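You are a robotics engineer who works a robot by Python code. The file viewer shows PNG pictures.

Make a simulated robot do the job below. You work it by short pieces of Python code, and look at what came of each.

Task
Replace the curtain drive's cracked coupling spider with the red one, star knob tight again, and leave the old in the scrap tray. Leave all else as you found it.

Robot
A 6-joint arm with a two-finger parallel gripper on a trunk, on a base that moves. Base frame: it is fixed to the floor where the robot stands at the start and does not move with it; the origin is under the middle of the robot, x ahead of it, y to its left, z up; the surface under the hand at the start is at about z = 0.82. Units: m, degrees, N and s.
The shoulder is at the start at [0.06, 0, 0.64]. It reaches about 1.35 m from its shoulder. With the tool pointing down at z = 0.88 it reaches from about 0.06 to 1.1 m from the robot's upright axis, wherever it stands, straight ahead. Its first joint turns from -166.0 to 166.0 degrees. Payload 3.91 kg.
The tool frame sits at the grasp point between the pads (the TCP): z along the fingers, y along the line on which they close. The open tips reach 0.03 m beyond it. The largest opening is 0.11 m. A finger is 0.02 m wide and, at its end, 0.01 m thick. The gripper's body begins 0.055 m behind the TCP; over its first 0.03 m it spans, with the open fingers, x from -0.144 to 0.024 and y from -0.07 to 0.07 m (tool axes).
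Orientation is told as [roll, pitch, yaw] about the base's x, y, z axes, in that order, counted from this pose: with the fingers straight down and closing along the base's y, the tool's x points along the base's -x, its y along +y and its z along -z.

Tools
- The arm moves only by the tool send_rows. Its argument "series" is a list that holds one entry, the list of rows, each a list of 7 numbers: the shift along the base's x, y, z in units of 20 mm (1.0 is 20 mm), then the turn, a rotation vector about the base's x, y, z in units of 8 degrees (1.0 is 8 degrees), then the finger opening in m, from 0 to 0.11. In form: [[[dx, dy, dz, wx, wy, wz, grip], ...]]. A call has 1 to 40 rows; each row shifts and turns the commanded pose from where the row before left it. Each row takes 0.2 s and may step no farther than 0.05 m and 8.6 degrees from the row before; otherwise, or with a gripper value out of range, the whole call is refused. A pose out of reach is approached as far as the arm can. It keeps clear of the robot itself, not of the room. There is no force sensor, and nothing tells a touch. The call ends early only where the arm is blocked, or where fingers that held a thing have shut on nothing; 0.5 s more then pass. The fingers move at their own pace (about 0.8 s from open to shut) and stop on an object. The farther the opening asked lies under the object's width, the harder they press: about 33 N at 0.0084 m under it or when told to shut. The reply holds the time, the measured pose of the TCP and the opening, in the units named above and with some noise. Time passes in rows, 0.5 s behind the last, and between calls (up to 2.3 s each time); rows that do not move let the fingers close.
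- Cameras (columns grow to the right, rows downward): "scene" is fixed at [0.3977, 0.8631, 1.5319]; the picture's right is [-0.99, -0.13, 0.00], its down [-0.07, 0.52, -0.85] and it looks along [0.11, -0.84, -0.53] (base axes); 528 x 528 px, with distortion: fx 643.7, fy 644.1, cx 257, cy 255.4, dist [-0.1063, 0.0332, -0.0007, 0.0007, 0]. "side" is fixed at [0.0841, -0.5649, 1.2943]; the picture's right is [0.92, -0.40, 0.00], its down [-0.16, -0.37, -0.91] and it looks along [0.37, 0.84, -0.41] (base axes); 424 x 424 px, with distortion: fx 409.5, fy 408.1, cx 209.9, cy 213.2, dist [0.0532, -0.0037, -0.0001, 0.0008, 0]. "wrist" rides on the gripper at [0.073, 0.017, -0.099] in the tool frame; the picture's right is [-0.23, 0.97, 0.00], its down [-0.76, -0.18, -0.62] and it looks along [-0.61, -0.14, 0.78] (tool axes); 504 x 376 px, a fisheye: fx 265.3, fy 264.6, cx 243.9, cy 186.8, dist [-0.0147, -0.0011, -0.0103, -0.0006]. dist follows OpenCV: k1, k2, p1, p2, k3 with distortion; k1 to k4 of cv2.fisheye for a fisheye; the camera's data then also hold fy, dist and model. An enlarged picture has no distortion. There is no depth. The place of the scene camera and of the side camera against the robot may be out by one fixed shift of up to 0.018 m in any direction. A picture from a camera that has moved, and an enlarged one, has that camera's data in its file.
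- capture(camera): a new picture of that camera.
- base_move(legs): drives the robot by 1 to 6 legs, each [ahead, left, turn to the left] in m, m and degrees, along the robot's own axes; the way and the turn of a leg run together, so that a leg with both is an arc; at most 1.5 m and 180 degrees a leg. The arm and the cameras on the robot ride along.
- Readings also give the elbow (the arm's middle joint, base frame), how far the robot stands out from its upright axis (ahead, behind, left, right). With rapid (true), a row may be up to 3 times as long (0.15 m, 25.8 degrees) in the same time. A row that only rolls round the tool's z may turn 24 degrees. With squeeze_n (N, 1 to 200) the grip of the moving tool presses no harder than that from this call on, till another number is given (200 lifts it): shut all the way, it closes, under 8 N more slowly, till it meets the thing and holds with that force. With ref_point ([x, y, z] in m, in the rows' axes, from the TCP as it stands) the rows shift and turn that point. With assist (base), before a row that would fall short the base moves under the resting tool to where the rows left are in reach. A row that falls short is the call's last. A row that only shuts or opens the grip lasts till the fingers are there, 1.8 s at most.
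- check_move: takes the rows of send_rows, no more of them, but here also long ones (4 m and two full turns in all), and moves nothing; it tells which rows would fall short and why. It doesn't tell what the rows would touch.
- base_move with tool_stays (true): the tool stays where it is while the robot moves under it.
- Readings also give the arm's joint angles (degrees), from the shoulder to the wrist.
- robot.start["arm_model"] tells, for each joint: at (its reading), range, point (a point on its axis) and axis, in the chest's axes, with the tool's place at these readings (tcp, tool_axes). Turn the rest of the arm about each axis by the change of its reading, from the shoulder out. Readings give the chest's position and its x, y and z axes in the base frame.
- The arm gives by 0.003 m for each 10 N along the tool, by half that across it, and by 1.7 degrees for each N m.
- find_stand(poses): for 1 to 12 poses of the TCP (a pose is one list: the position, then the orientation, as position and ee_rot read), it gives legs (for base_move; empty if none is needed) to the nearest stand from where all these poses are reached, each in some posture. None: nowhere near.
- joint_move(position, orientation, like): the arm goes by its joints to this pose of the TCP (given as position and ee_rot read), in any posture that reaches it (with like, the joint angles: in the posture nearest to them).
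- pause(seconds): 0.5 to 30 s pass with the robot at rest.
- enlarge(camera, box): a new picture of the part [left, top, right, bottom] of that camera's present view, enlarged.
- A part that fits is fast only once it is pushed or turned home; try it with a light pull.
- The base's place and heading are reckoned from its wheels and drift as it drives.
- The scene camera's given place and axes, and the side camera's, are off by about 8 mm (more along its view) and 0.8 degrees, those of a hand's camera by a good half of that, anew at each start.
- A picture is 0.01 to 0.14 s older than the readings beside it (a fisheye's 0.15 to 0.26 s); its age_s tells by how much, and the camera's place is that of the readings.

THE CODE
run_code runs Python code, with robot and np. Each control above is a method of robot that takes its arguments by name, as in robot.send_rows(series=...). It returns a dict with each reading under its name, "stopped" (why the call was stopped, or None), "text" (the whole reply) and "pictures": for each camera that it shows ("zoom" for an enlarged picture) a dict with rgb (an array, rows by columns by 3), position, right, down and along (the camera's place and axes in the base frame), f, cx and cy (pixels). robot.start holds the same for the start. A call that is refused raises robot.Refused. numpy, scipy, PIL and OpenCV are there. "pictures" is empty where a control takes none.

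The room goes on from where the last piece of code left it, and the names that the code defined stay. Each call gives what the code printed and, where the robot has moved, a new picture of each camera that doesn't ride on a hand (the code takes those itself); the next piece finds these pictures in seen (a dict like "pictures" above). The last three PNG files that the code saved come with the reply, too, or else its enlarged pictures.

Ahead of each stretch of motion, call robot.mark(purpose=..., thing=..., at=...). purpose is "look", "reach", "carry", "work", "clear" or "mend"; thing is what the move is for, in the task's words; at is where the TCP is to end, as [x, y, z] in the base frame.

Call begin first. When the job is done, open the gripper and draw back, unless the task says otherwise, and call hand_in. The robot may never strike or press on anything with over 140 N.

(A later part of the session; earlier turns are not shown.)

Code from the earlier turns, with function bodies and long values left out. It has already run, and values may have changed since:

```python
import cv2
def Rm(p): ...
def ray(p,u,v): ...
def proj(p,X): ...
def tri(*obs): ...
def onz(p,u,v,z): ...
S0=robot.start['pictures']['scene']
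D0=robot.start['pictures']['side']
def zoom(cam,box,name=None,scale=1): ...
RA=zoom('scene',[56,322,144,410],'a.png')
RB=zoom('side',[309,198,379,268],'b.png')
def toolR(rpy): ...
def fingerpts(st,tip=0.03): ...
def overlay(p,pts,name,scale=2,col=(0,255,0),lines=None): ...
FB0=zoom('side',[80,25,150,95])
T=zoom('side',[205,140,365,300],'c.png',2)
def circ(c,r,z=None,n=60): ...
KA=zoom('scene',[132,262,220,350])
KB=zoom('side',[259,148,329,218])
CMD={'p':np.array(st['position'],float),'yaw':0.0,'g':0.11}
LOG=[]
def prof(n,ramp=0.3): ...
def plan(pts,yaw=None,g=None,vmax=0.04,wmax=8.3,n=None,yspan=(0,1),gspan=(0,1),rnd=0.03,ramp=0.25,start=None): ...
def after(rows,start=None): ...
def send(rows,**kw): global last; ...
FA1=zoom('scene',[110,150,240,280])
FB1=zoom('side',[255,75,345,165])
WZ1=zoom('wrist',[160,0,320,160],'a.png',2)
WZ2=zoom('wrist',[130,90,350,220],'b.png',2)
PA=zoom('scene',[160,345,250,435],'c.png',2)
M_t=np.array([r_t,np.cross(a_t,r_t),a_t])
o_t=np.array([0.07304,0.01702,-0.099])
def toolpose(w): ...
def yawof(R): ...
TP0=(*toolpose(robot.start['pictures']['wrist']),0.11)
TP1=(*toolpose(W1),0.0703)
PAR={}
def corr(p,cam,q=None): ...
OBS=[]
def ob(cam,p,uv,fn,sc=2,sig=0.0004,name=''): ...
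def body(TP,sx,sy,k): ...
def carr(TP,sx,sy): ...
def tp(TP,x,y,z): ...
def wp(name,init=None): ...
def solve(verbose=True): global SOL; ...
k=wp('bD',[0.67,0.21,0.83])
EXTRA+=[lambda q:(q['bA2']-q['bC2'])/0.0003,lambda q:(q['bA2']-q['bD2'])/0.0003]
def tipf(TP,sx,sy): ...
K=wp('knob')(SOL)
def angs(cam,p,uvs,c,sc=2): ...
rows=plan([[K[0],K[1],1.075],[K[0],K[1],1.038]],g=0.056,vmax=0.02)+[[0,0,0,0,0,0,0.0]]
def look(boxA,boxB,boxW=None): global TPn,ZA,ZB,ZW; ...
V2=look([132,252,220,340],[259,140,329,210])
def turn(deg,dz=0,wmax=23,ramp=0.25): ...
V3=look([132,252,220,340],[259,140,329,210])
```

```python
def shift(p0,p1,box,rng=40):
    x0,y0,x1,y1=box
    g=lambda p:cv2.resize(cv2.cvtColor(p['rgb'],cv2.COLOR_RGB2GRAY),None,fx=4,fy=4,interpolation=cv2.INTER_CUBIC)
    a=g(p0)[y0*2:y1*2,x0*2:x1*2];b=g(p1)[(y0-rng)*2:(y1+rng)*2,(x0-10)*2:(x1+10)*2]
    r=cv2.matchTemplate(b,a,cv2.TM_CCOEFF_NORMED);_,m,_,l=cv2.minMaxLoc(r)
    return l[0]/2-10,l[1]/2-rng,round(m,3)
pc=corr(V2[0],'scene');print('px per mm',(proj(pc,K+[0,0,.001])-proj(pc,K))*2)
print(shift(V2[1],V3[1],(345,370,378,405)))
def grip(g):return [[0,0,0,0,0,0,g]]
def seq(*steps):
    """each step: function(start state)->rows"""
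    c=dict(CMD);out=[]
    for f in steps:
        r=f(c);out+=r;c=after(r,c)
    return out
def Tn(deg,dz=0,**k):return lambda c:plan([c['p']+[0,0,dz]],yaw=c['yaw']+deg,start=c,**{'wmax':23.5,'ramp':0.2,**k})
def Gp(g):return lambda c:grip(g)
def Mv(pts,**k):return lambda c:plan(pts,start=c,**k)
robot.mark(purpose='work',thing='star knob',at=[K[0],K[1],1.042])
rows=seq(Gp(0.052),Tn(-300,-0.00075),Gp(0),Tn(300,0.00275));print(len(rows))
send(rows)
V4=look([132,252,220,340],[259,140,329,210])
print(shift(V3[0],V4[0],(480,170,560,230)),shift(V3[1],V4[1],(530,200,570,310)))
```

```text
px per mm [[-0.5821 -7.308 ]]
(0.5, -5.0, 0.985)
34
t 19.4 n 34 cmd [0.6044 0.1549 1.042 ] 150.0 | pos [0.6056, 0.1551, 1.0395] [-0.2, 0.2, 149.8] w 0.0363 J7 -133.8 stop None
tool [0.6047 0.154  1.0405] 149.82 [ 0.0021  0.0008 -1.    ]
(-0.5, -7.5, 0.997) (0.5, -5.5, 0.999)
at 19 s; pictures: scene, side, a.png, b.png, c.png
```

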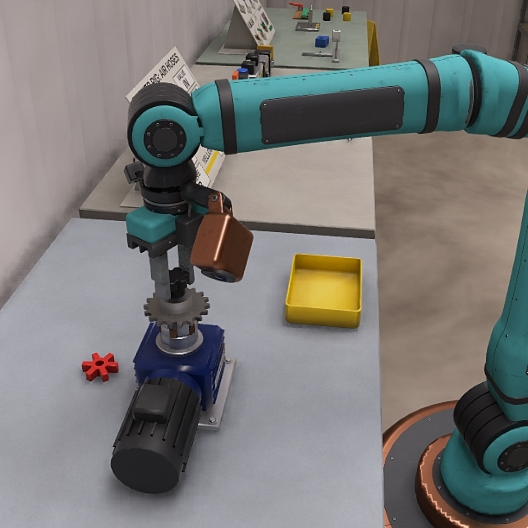

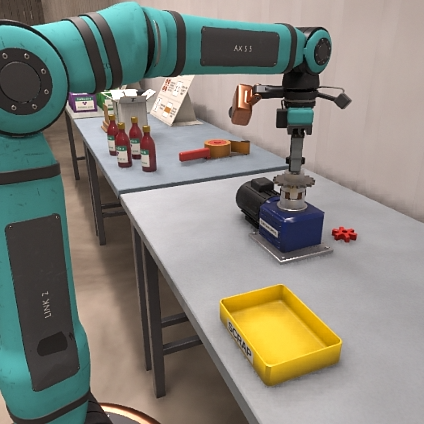

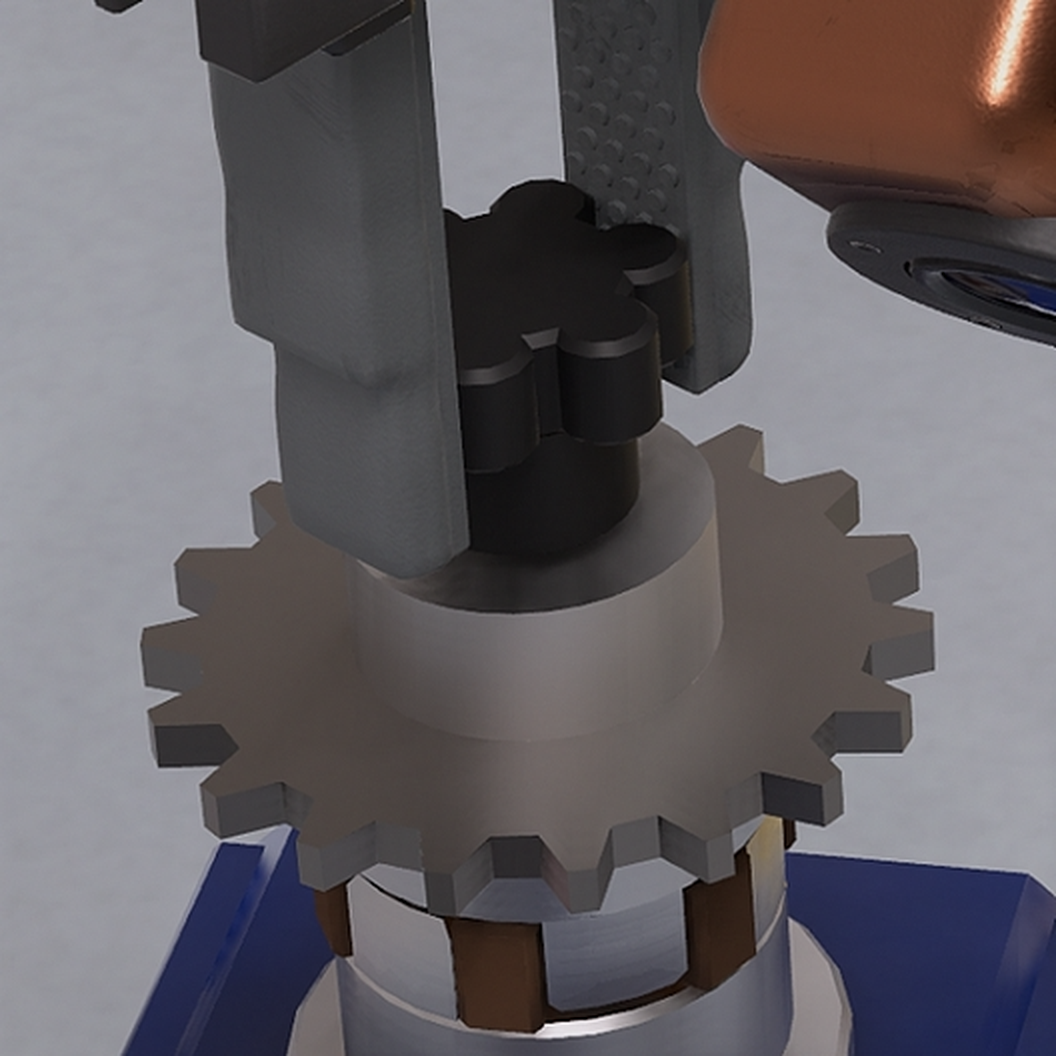

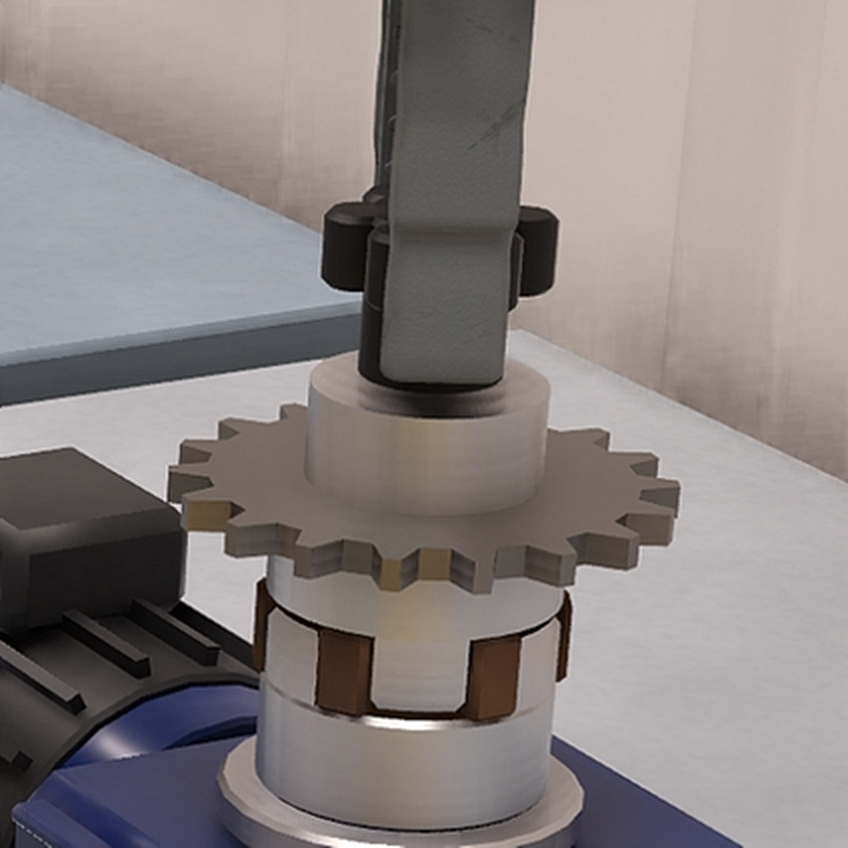

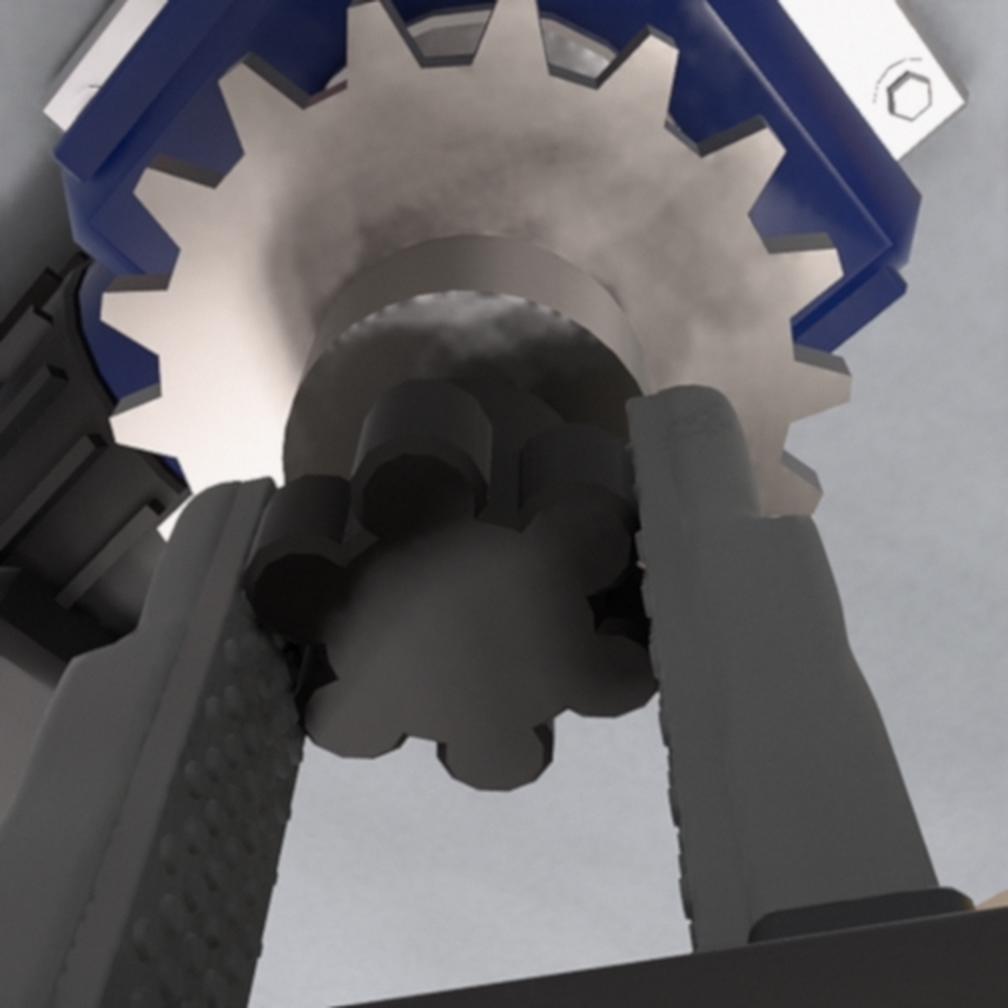

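```python
def cmdTP(c=None,w=None):
    c=c or CMD;return (c['p'].copy(),toolR([0,0,c['yaw']]),w if w is not None else c['g'])
def px(cam,p,X,sc=2):return (proj(corr(p,cam),X)+.5)*sc-.5
tpp=cmdTP(LOG[1][0],0.0363)
print(px('side',V2[1],[tipf(tpp,-1,-1)(SOL),tipf(tpp,-1,1)(SOL)]),'seen (313,336),(509,375)')
print(px('scene',V2[0],[carr(tpp,1,-1)(SOL)]),'seen (520,26)')
tpp=cmdTP(LOG[2][0],0.0363);print(px('scene',V3[0],[tipf(tpp,-1,1)(SOL),tipf(tpp,-1,-1)(SOL)]),'seen (697,395),(470,547)')
tpp=cmdTP(LOG[3][0],0.0363);print(px('scene',V4[0],[tipf(tpp,-1,1)(SOL),tipf(tpp,-1,-1)(SOL)]),'seen (697,395),(470,547)')
for c,l in LOG:print(c,l['joint angles'],l['elbow'],l['chest axes'][2])
```

```text
[[311.7351 339.79  ]
 [508.1569 376.4481]] seen (313,336),(509,375)
[[521.6941  32.1264]] seen (520,26)
[[699.0782 392.0055]
 [469.1937 548.7178]] seen (697,395),(470,547)
[[698.1657 377.8135]
 [467.9663 534.2918]] seen (697,395),(470,547)
{'p': array([0.613, 0.158, 1.105]), 'yaw': np.float64(-150.0), 'g': 0.07} [-15.7, -2.1, 0.0, 88.6, 0.0, 93.3, 165.9] [0.0839, 0.0055, 1.2316] [0.0026, 0.0005, 1.0]
{'p': array([0.6044, 0.1549, 1.038 ]), 'yaw': np.float64(-150.0), 'g': 0.0} [-16.0, -3.0, 0.0, 96.7, -0.1, 86.4, 166.1] [0.0792, 0.006, 1.232] [0.0027, 0.0004, 1.0]
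{'p': array([0.6044, 0.1549, 1.04  ]), 'yaw': np.float64(150.0), 'g': 0.0} [-15.9, -3.1, 0.0, 96.6, 0.1, 86.3, -134.2] [0.0792, 0.006, 1.232] [0.0028, 0.0001, 1.0]
{'p': array([0.6044, 0.1549, 1.042 ]), 'yaw': np.float64(150.0), 'g': 0.0} [-16.0, -3.2, 0.0, 96.7, -0.1, 86.1, -133.8] [0.0717, 0.0019, 1.2347] [0.0029, 0.0002, 1.0]
at 19 s; pictures: none, as the robot has not moved
```

```python
robot.mark(purpose='work',thing='star knob',at=[K[0],K[1],1.045])
rows=seq(Gp(0.052),Tn(-300,-0.001),Gp(0),Tn(300,0.004));print(len(rows))
send(rows)
V5=look([132,252,220,340],[259,140,329,210])
print('knob',shift(V4[0],V5[0],(480,170,560,230)),shift(V4[1],V5[1],(530,200,570,310)),'finger',shift(V4[0],V5[0],(215,280,300,380)))
```

```text
34
t 27.4 n 34 cmd [0.6044 0.1549 1.045 ] 150.0 | pos [0.6053, 0.1542, 1.0409] [0.1, -0.1, 150.1] w 0.0363 J7 -134.2 stop None
tool [0.6044 0.156  1.0418] 150.13 [-0.002   0.0002 -1.    ]
knob (-0.5, -7.5, 0.997) (0.5, -6.0, 0.999) finger (-7.0, -12.5, 0.997)
at 27 s; pictures: scene, side, a.png, b.png, c.png
```

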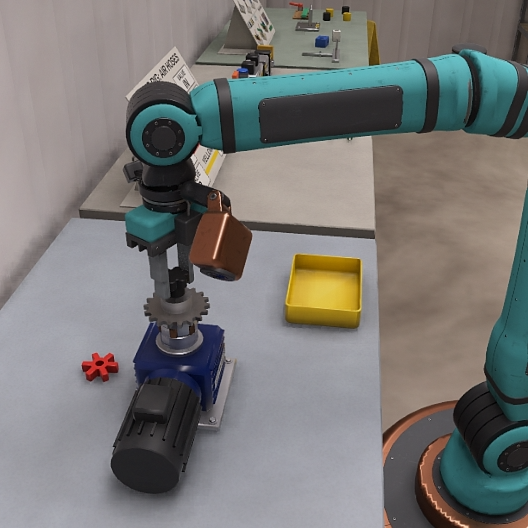

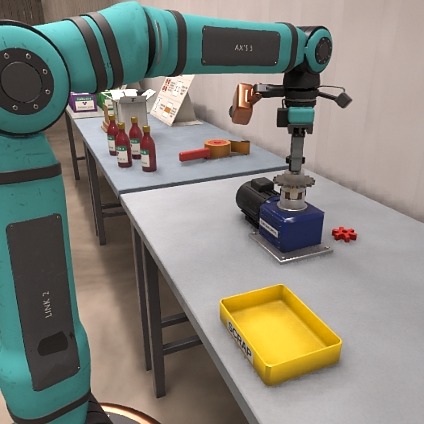

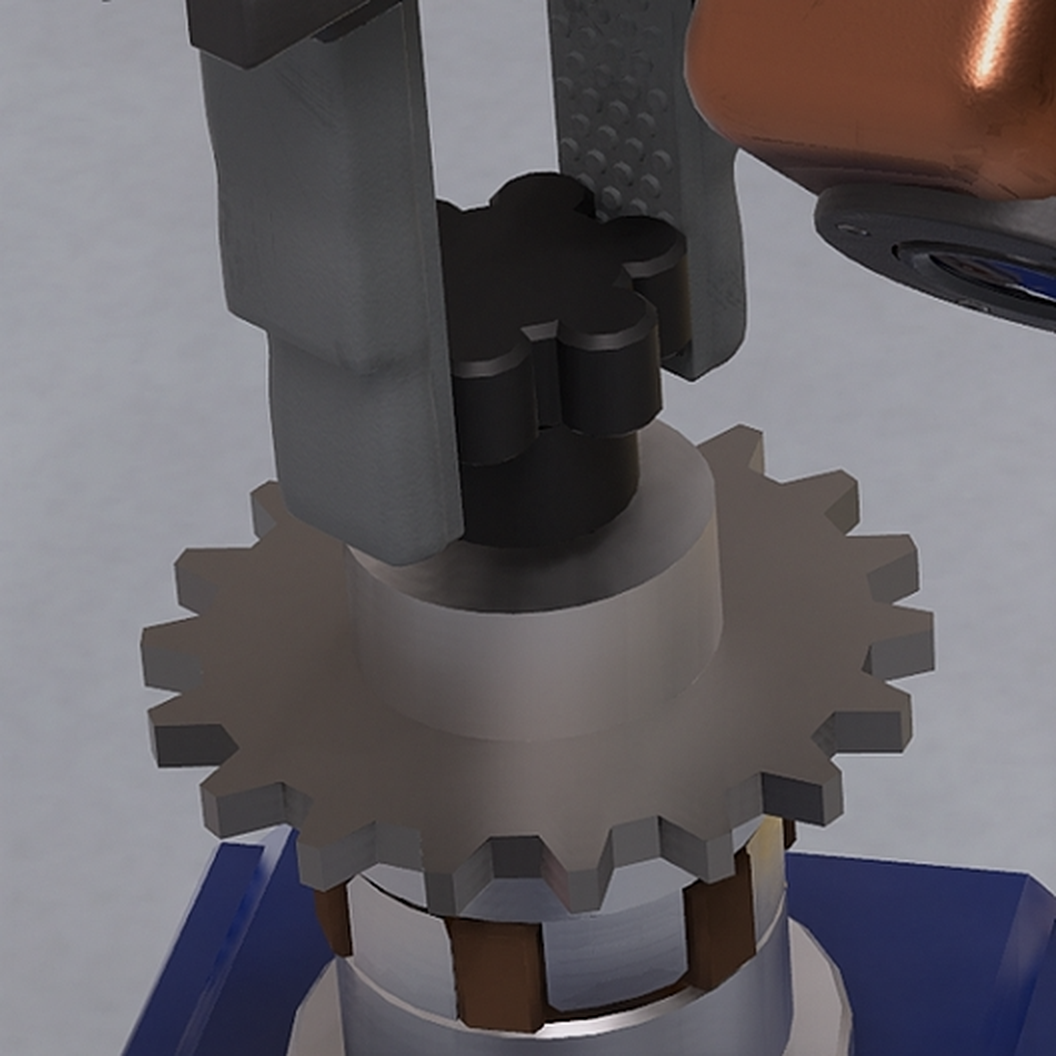

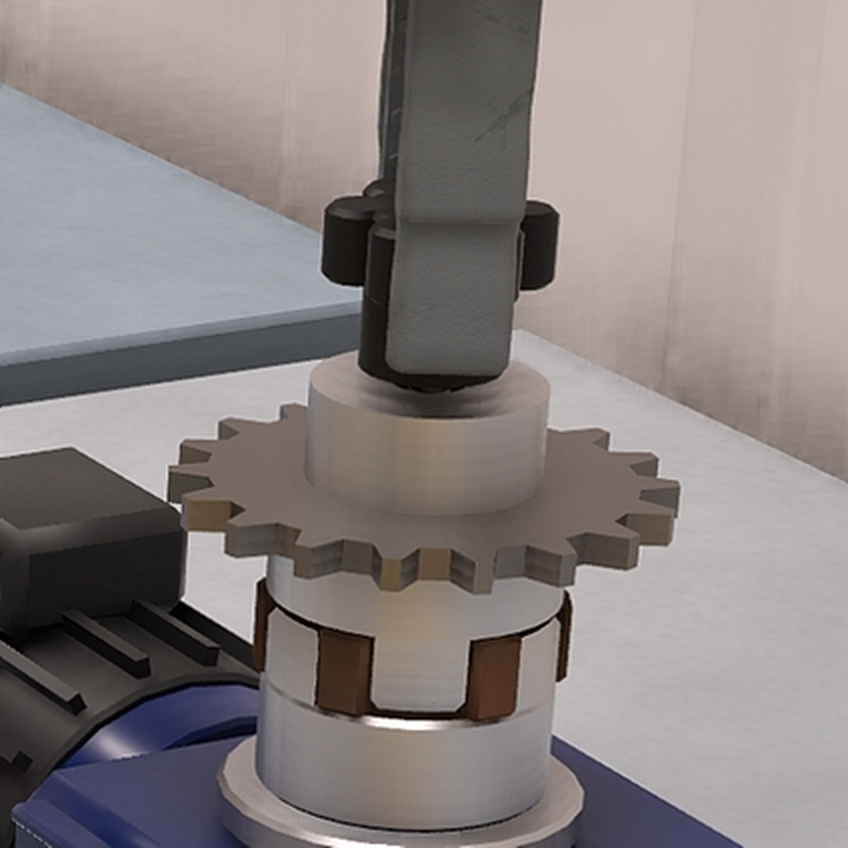

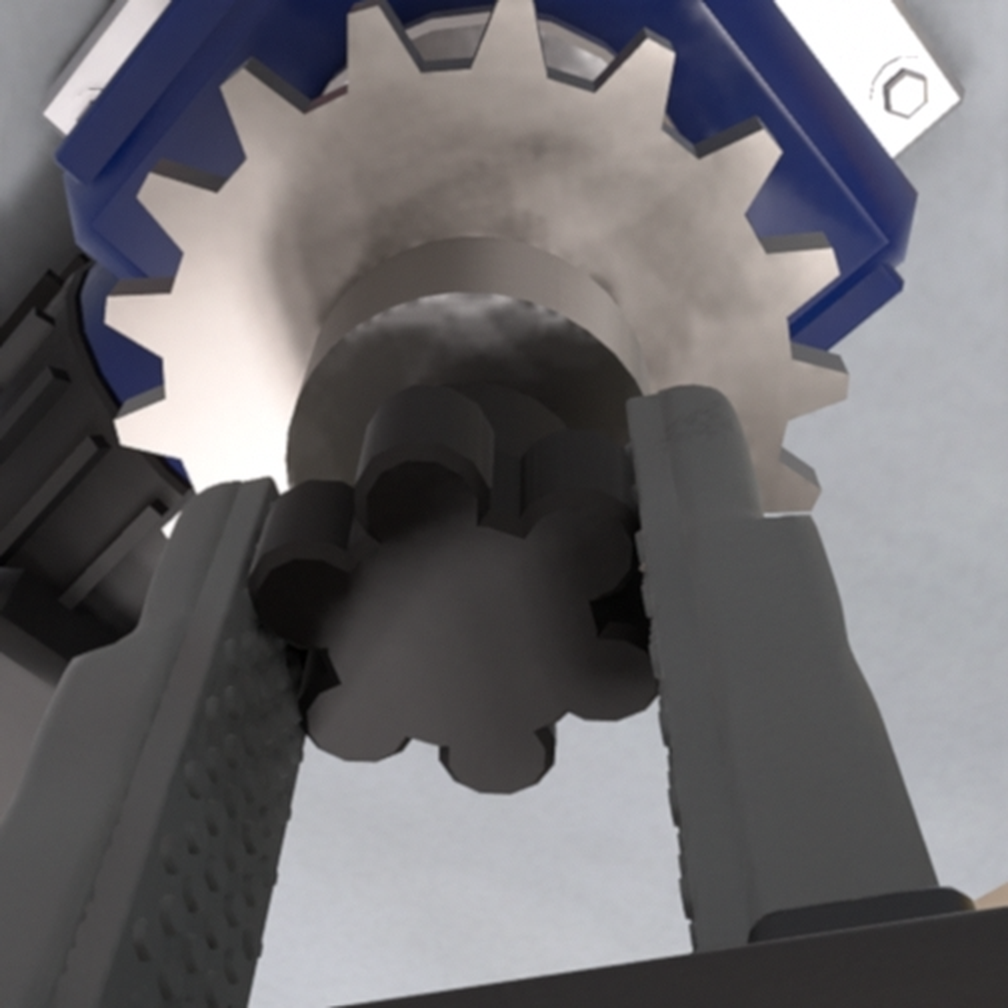

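```python
def intool(p):
    """wrist picture with its camera expressed in the tool frame (calibrated)"""
    q=dict(p);q['position']=o_t;q['right'],q['down'],q['along']=M_t;return corr(q,'wrist')
def u2(uv,sc=2):return (uv[0]+.5)/sc-.5,(uv[1]+.5)/sc-.5
for V in (V2,):
    print('axis px',(proj(intool(V[2]),[[0,0,0.008],[0.001,0,0.008],[0,0.001,0.008],[0,0,0.009]])+.5)*2-.5)
    a=np.radians(np.arange(6)*60);print((proj(intool(V[2]),np.c_[0.0148*np.cos(a),0.0148*np.sin(a),np.full(6,0.008)])+.5)*2-.5)
robot.mark(purpose='work',thing='star knob',at=[K[0],K[1],1.046])
rows=seq(Gp(0.052),Tn(-300,-0.002),Gp(0),Tn(300,0.0035));print(len(rows))
send(rows)
V6=look([132,252,220,340],[259,140,329,210])
print('knob',shift(V5[0],V6[0],(480,170,560,230)),shift(V5[1],V6[1],(530,200,570,310)),'finger',shift(V5[0],V6[0],(215,280,300,380)))
```

```text
axis px [[460.2298 634.7717]
 [457.5462 626.2624]
 [470.4093 632.8409]
 [460.6652 628.8515]]
[[417.63   499.6902]
 [576.6711 542.7476]
 [607.1177 671.9045]
 [497.089  751.6506]
 [354.9745 717.9555]
 [306.7987 595.9849]]
34
t 35.5 n 34 cmd [0.6044 0.1549 1.0465] 150.0 | pos [0.604, 0.1553, 1.0426] [0.1, 0.2, 149.7] w 0.0363 J7 -133.7 stop None
tool [0.6054 0.1553 1.0428] 149.7 [ 0.0019 -0.001  -1.    ]
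knob (-0.5, -7.5, 0.996) (0.5, -5.5, 0.999) finger (3.5, -14.5, 0.998)
at 35 s; pictures: scene, side, a.png, b.png, c.png
```

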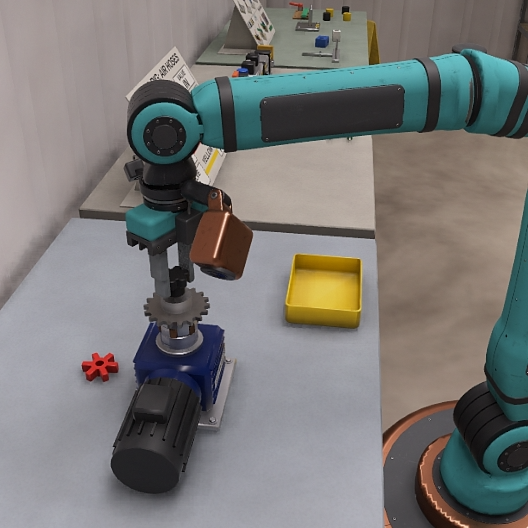

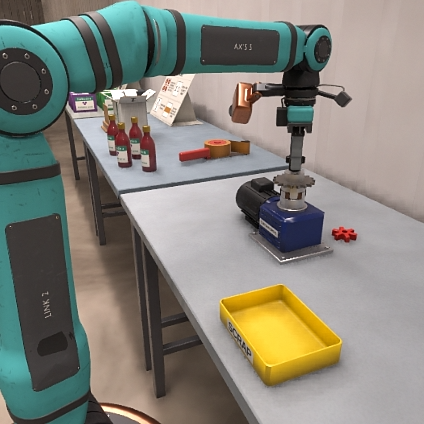

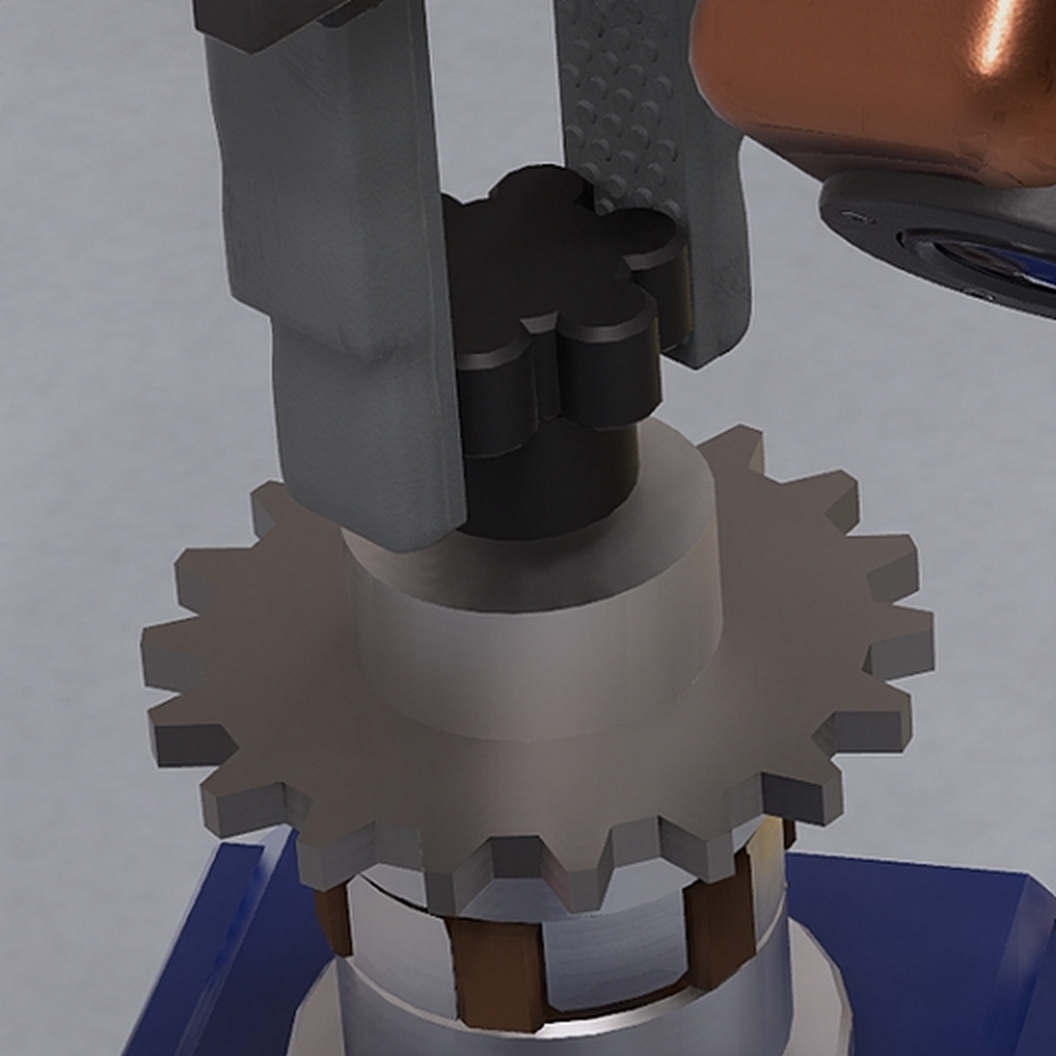

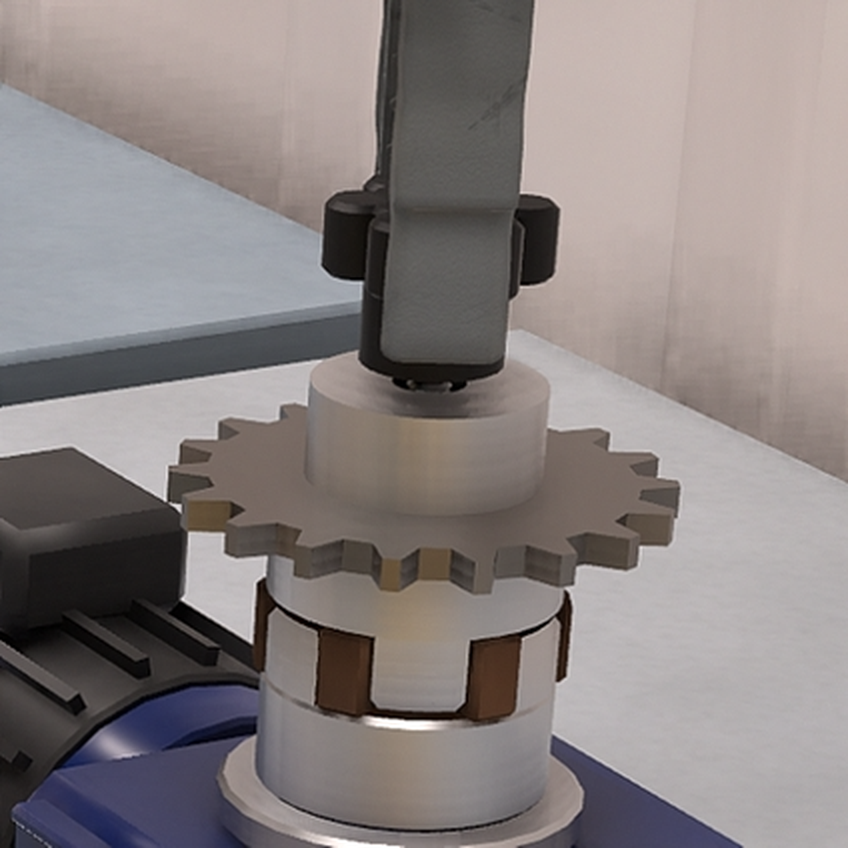

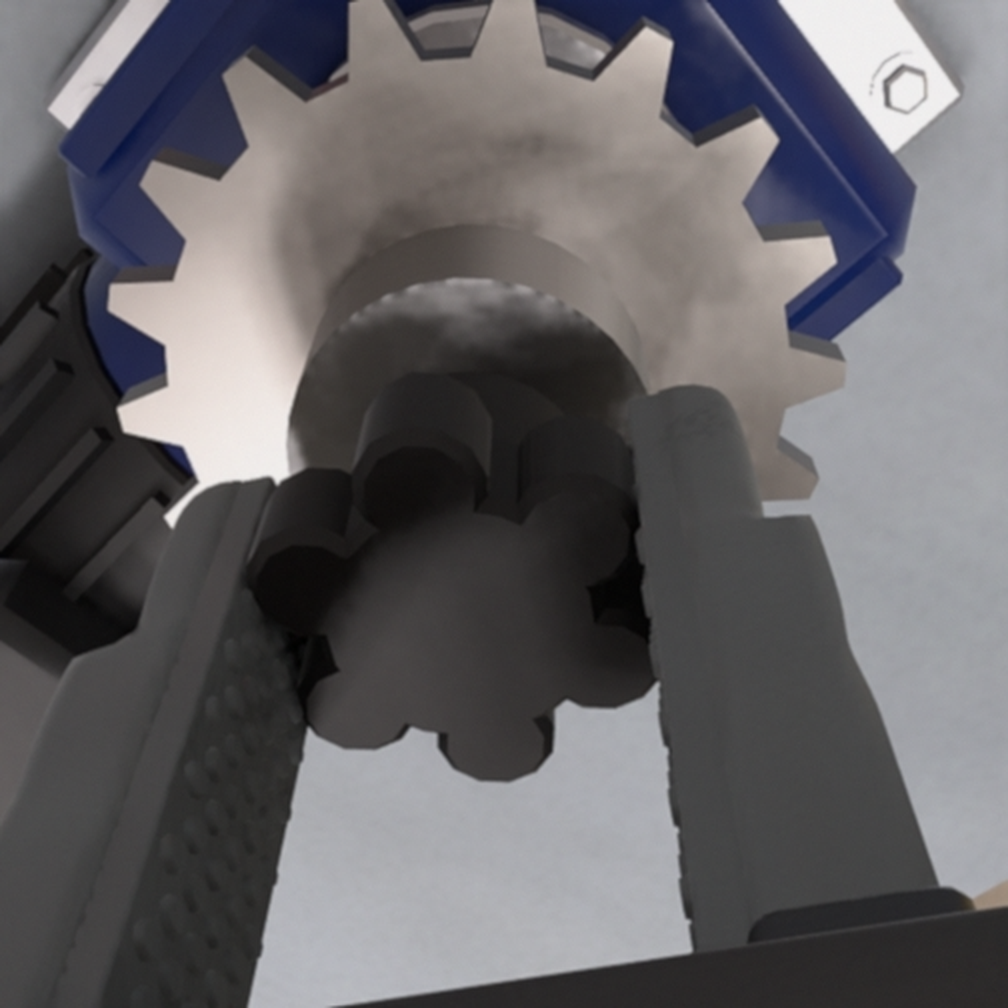

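```python
nst=4;Vp=V6
for i in range(2):
    robot.mark(purpose='work',thing='star knob',at=[K[0],K[1],float(CMD['p'][2]+0.001)])
    send(seq(Gp(0.052),Tn(-300,-0.003),Gp(0),Tn(300,0.004)));nst+=1
    Vn=look([132,252,220,340],[259,140,329,210])
    sh=shift(Vp[0],Vn[0],(480,150,560,215));print(nst,'knob',sh,shift(Vp[1],Vn[1],(530,185,570,300)),'finger',shift(Vp[0],Vn[0],(215,270,300,370)))
    Vq,Vp=Vp,Vn
    if abs(sh[1]+7.5)>1.6 or last['stopped']:break
```

```text
t 43.5 n 34 cmd [0.6044 0.1549 1.0475] 150.0 | pos [0.6042, 0.1554, 1.046] [0.0, 0.5, 150.1] w 0.0363 J7 -134.1 stop None
tool [0.604  0.1549 1.0475] 150.18 [ 0.0061 -0.0024 -1.    ]
5 knob (2.0, -26.5, 0.986) (-3.0, -22.0, 0.998) finger (-3.0, -29.0, 0.998)
at 44 s; pictures: scene, side, a.png, b.png, c.png
```

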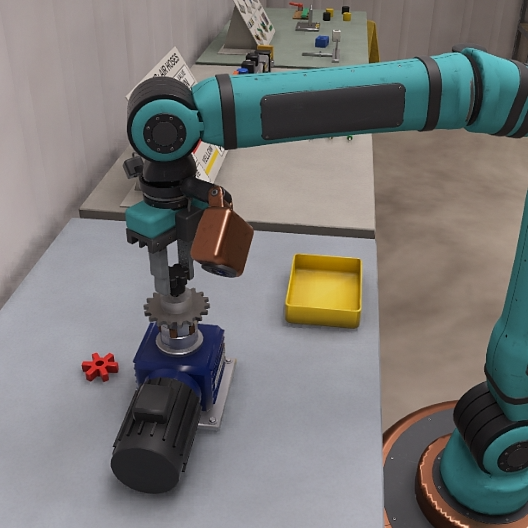

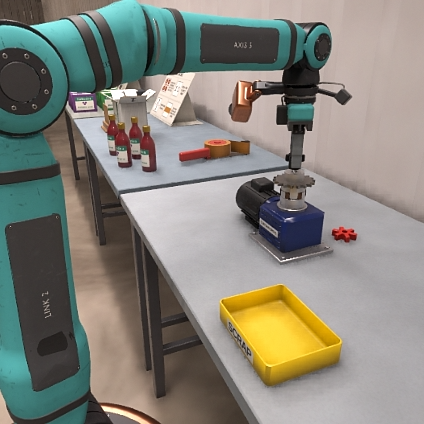

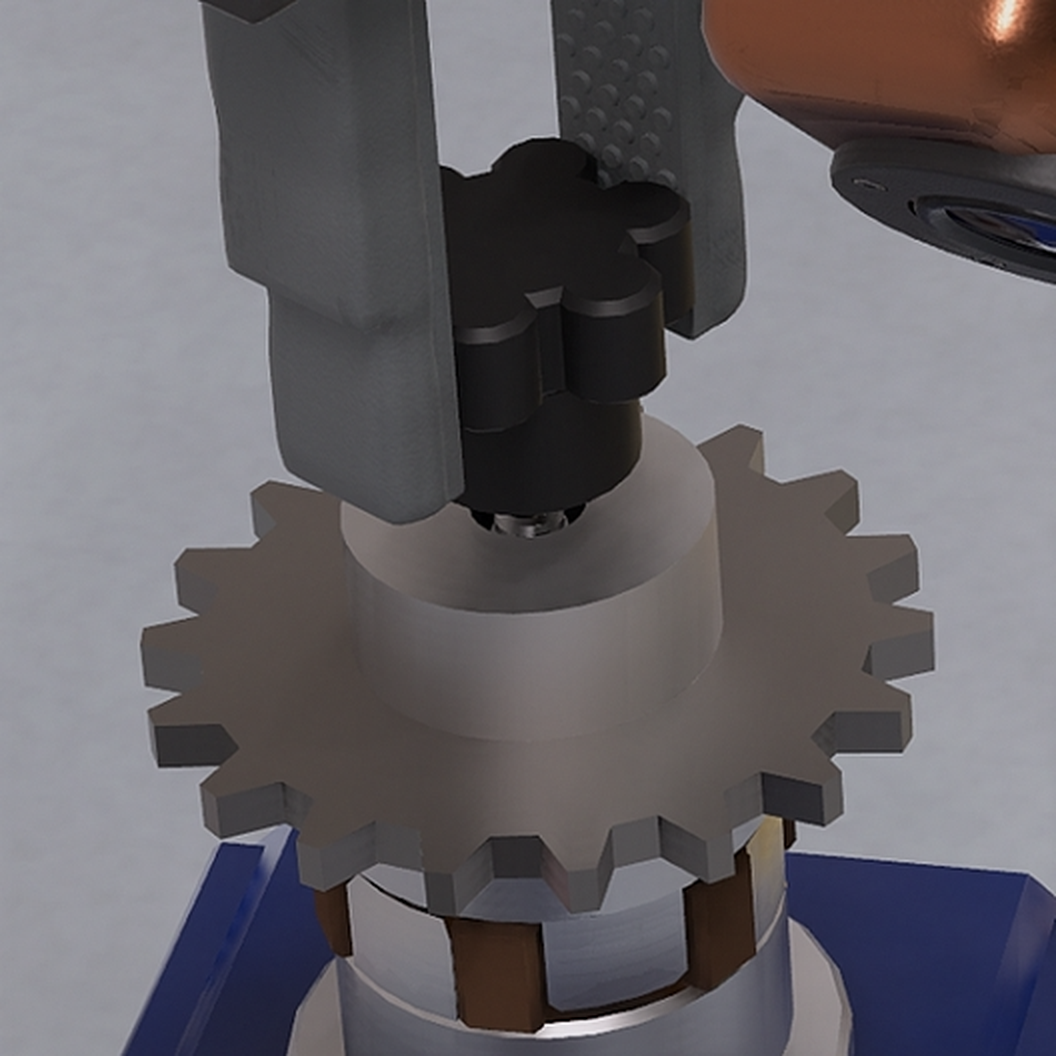

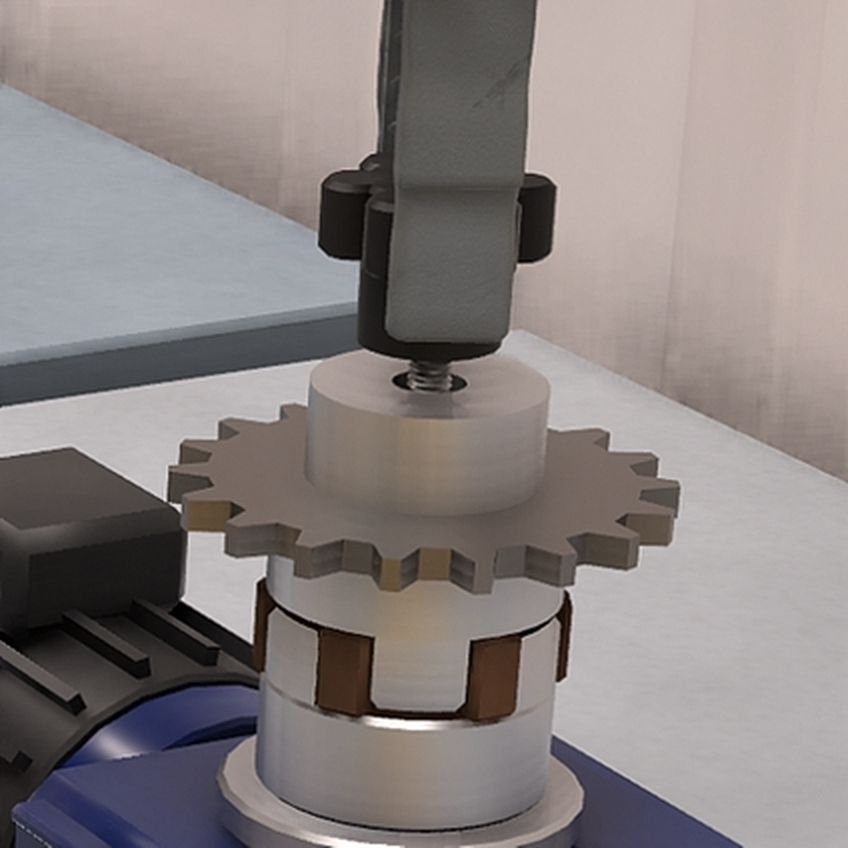

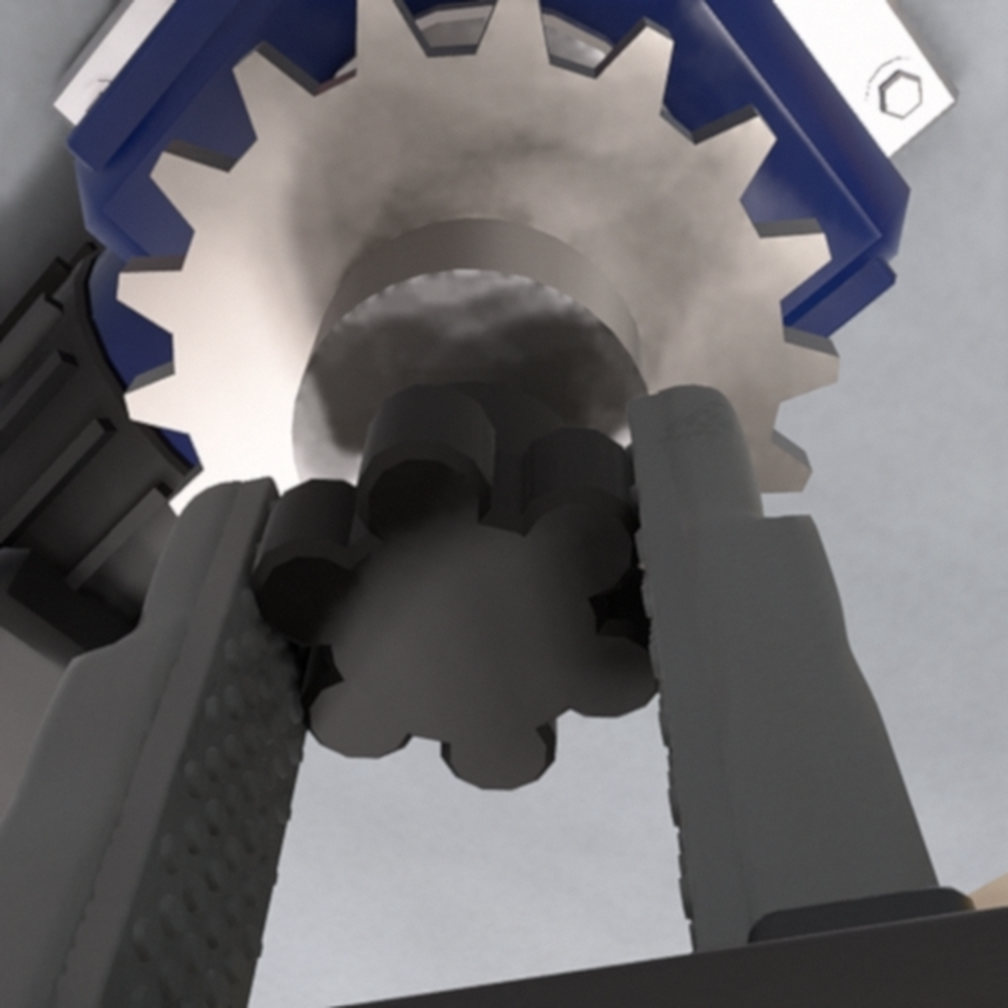

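```python
V7=Vn
robot.mark(purpose='carry',thing='star knob',at=[0.44,0.10,0.86])
send(plan([[K[0],K[1],1.08]],vmax=0.015))
V8=look([132,232,220,320],[259,128,329,198],[150,30,330,210])
```

```text
t 44.6 n 3 cmd [0.6044 0.1549 1.08  ] 150.0 | pos [0.6043, 0.1565, 1.0802] [0.0, 0.1, 150.0] w 0.0363 J7 -134.0 stop None
tool [0.6029 0.1559 1.0792] 150.0 [ 0.0007  0.0002 -1.    ]
at 45 s; pictures: scene, side, a.png, b.png, c.png
```

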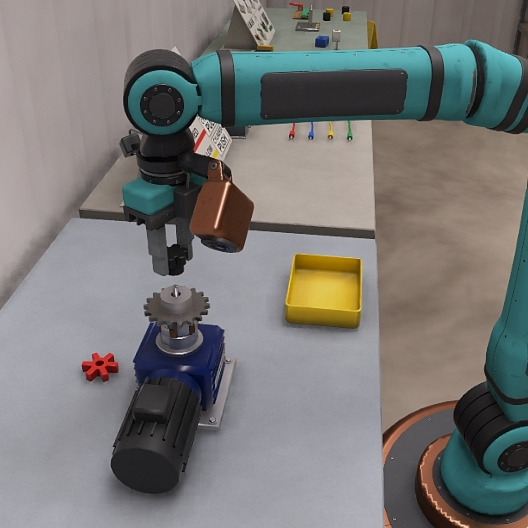

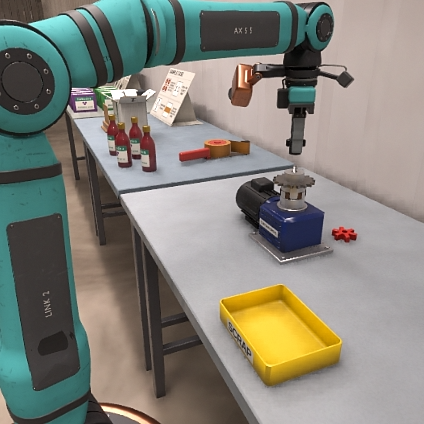

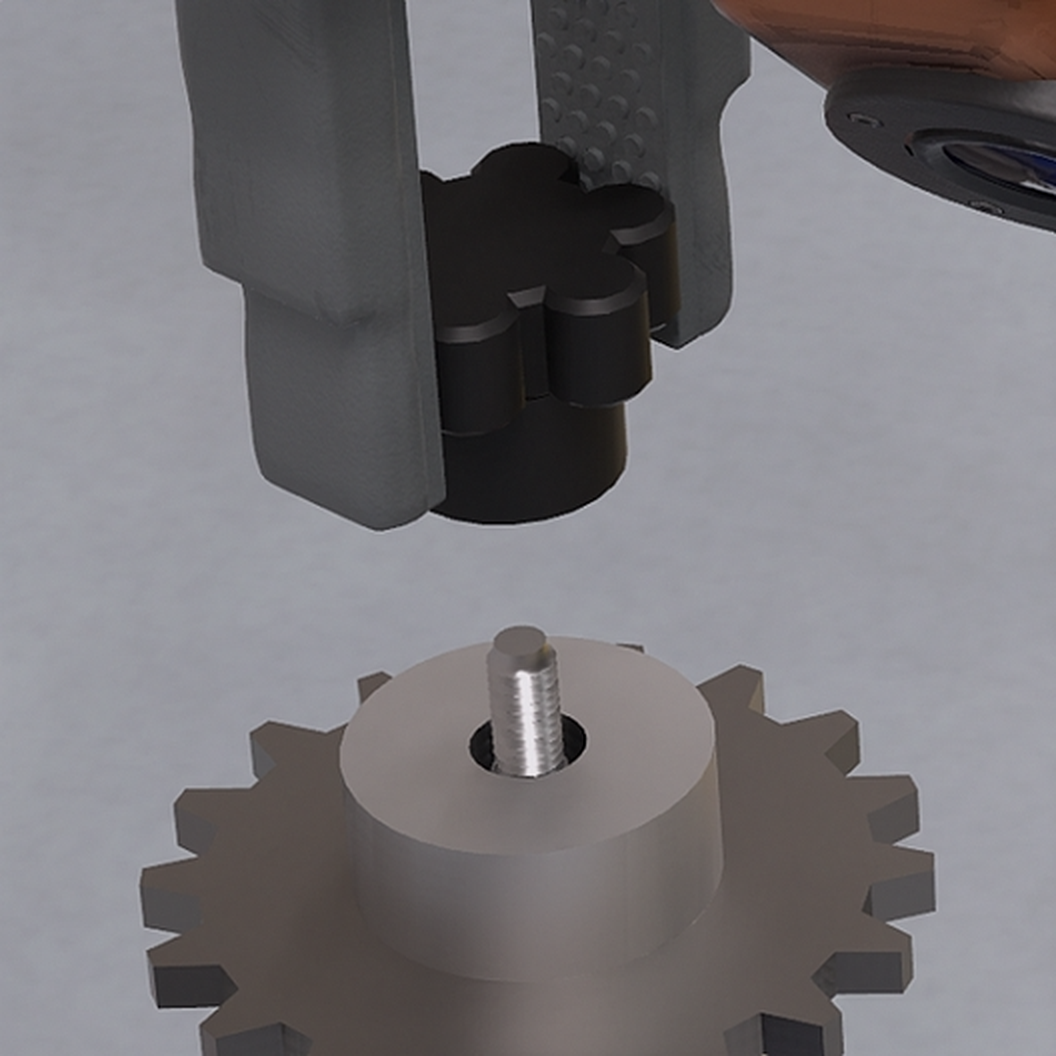

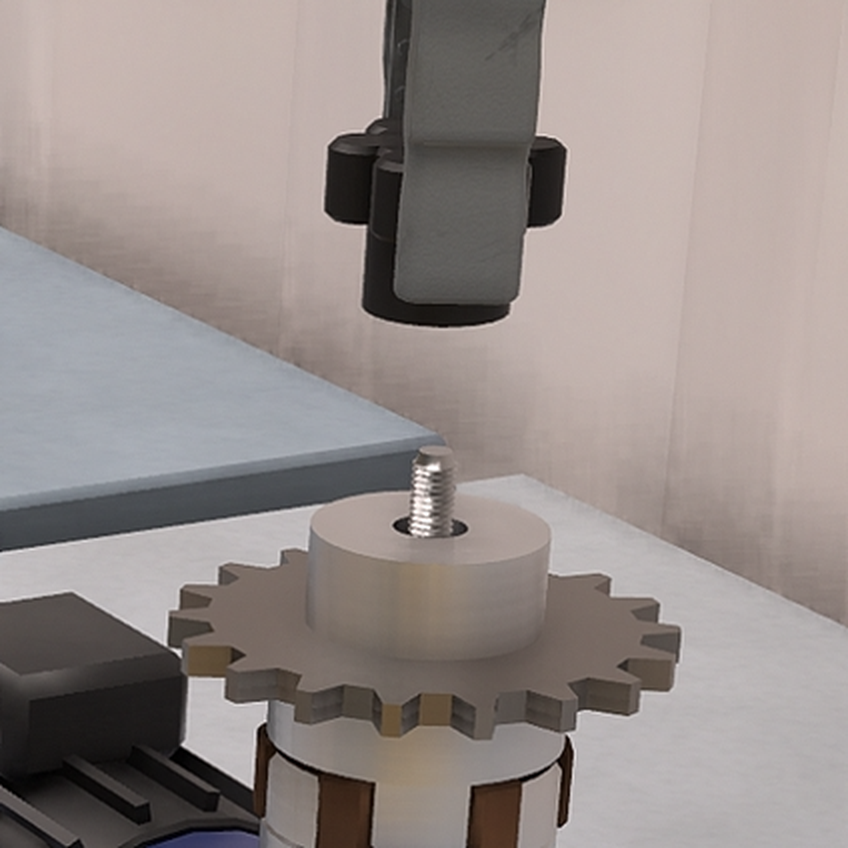

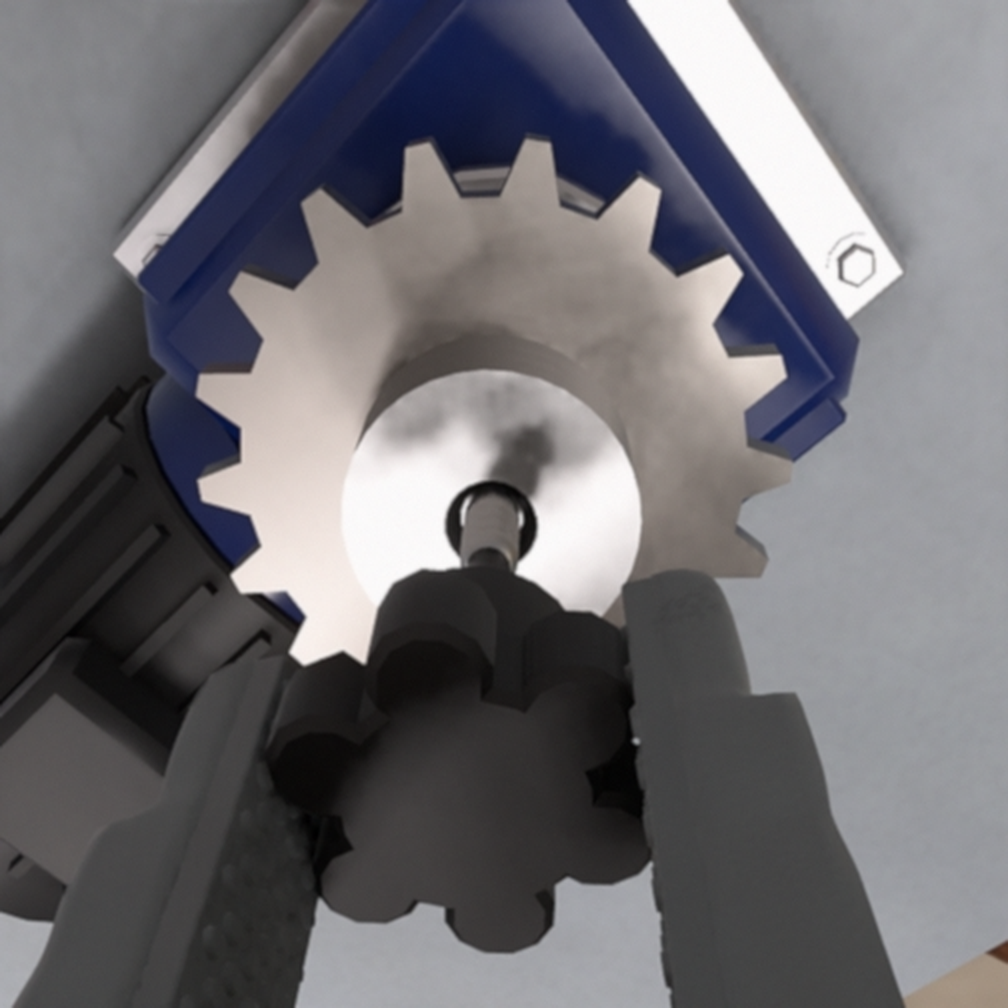

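```python
def tri2(*obs):return tri(*[(corr(p,cam),*u2(uv,sc)) for cam,p,uv,sc in obs])
print('stud top',tri2(('scene',V8[0],(520,640),2),('side',V8[1],(435,451),2)))
print('boss top',tri2(('scene',V8[0],(528,744),2),('side',V8[1],(430,527),2)))
print('plate corner -x+y bottom',tri2(('scene',PA,(703,1000),2),('side',T,(233,516),2)))
print('plate corner -x-y bottom',tri2(('scene',PA,(897,205),2),('side',T,(402,662),2)))
print('red bottom',tri2(('scene',RA,(372,302),1),('side',RB,(140,226),1)))
print('table far edge',[onz(corr(S0,'scene'),*uv,0.821) for uv in [(70,220),(0,308),(376,240),(382,520)]])
print('tray',[onz(corr(D0,'side'),*uv,0.856) for uv in [(218,299),(284,283),(343,343),(268,368)]],[onz(corr(S0,'scene'),*uv,0.856) for uv in [(361,258),(361,311),(285,306),(295,254)]])
L=[circ(K,0.013,1.08-0.039),circ(K,0.0215,1.08-0.009),circ(K,0.022,1.0003),circ(K,0.022,0.9823),circ(K,0.0465,0.9823)]
overlay(corr(V8[0],'scene'),None,'a.png',lines=L);overlay(corr(V8[1],'side'),None,'b.png',lines=L)
def star(c,ang,z,r0=0.0135,r1=0.030,hw=0.005):
    P=[]
    for k in range(6):
        a=np.radians(ang+60*k);e=np.array([np.cos(a),np.sin(a)]);n=np.array([-e[1],e[0]])
        for r,s in((r0,-1),(r1,-1),(r1,1),(r0,1)):P.append([*(np.array(c[:2])+r*e+s*hw*n),z])
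    return np.array(P+P[:1])
def oncyl(cam,p,uv,c,r,sc=2):
    o,d=ray(corr(p,cam),*u2(uv,sc));f=o[:2]-c[:2];a=d[:2]@d[:2];b=2*f@d[:2];cc=f@f-r*r
    t=(-b-np.sqrt(max(b*b-4*a*cc,0)))/(2*a);X=o+t*d;return round(np.degrees(np.arctan2(X[1]-c[1],X[0]-c[0])),1),round(X[2],4)
print([oncyl('scene',KA,uv,K,0.030) for uv in [(458,908),(537,913),(700,873),(754,838)]])
print([oncyl('side',KB,uv,K,0.030) for uv in [(316,611),(360,619),(321,536),(364,543),(470,623),(515,617),(476,546),(520,541)]])
```

```text
stud top (array([0.6043, 0.1548, 1.0153]), [0.0001396862441715129, 0.00013968624417142183])
boss top (array([0.6044, 0.1549, 1.0009]), [3.320669486897193e-06, 3.320669486771206e-06])
plate corner -x+y bottom (array([0.5357, 0.2286, 0.8197]), [7.367249269352648e-05, 7.367249269342791e-05])
plate corner -x-y bottom (array([0.5339, 0.083 , 0.8204]), [0.000632234945993005, 0.0006322349459930579])
red bottom (array([0.7138, 0.1387, 0.8276]), [0.0009650960953217538, 0.0009650960953216378])
table far edge [array([ 0.9716, -0.3328,  0.821 ]), array([ 0.9813, -0.0031,  0.821 ]), array([ 0.2975, -0.3308,  0.821 ]), array([0.3109, 0.3515, 0.821 ])]
tray [array([ 0.3397, -0.0192,  0.856 ]), array([ 0.4712, -0.0244,  0.856 ]), array([ 0.4622, -0.1942,  0.856 ]), array([ 0.3355, -0.1921,  0.856 ])] [array([ 0.3341, -0.2001,  0.856 ]), array([ 0.3364, -0.0317,  0.856 ]), array([ 0.4658, -0.03  ,  0.856 ]), array([ 0.4607, -0.1985,  0.856 ])]
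[(np.float64(80.4), np.float64(0.9469)), (np.float64(98.4), np.float64(0.9472)), (np.float64(136.4), np.float64(0.9476)), (np.float64(152.8), np.float64(0.9477))]
[(np.float64(-157.7), np.float64(0.9461)), (np.float64(-141.0), np.float64(0.9465)), (np.float64(-157.7), np.float64(0.9607)), (np.float64(-141.5), np.float64(0.9612)), (np.float64(-103.0), np.float64(0.9466)), (np.float64(-85.2), np.float64(0.9465)), (np.float64(-103.1), np.float64(0.9615)), (np.float64(-85.8), np.float64(0.9612))]
at 45 s; pictures: a.png, b.png
```

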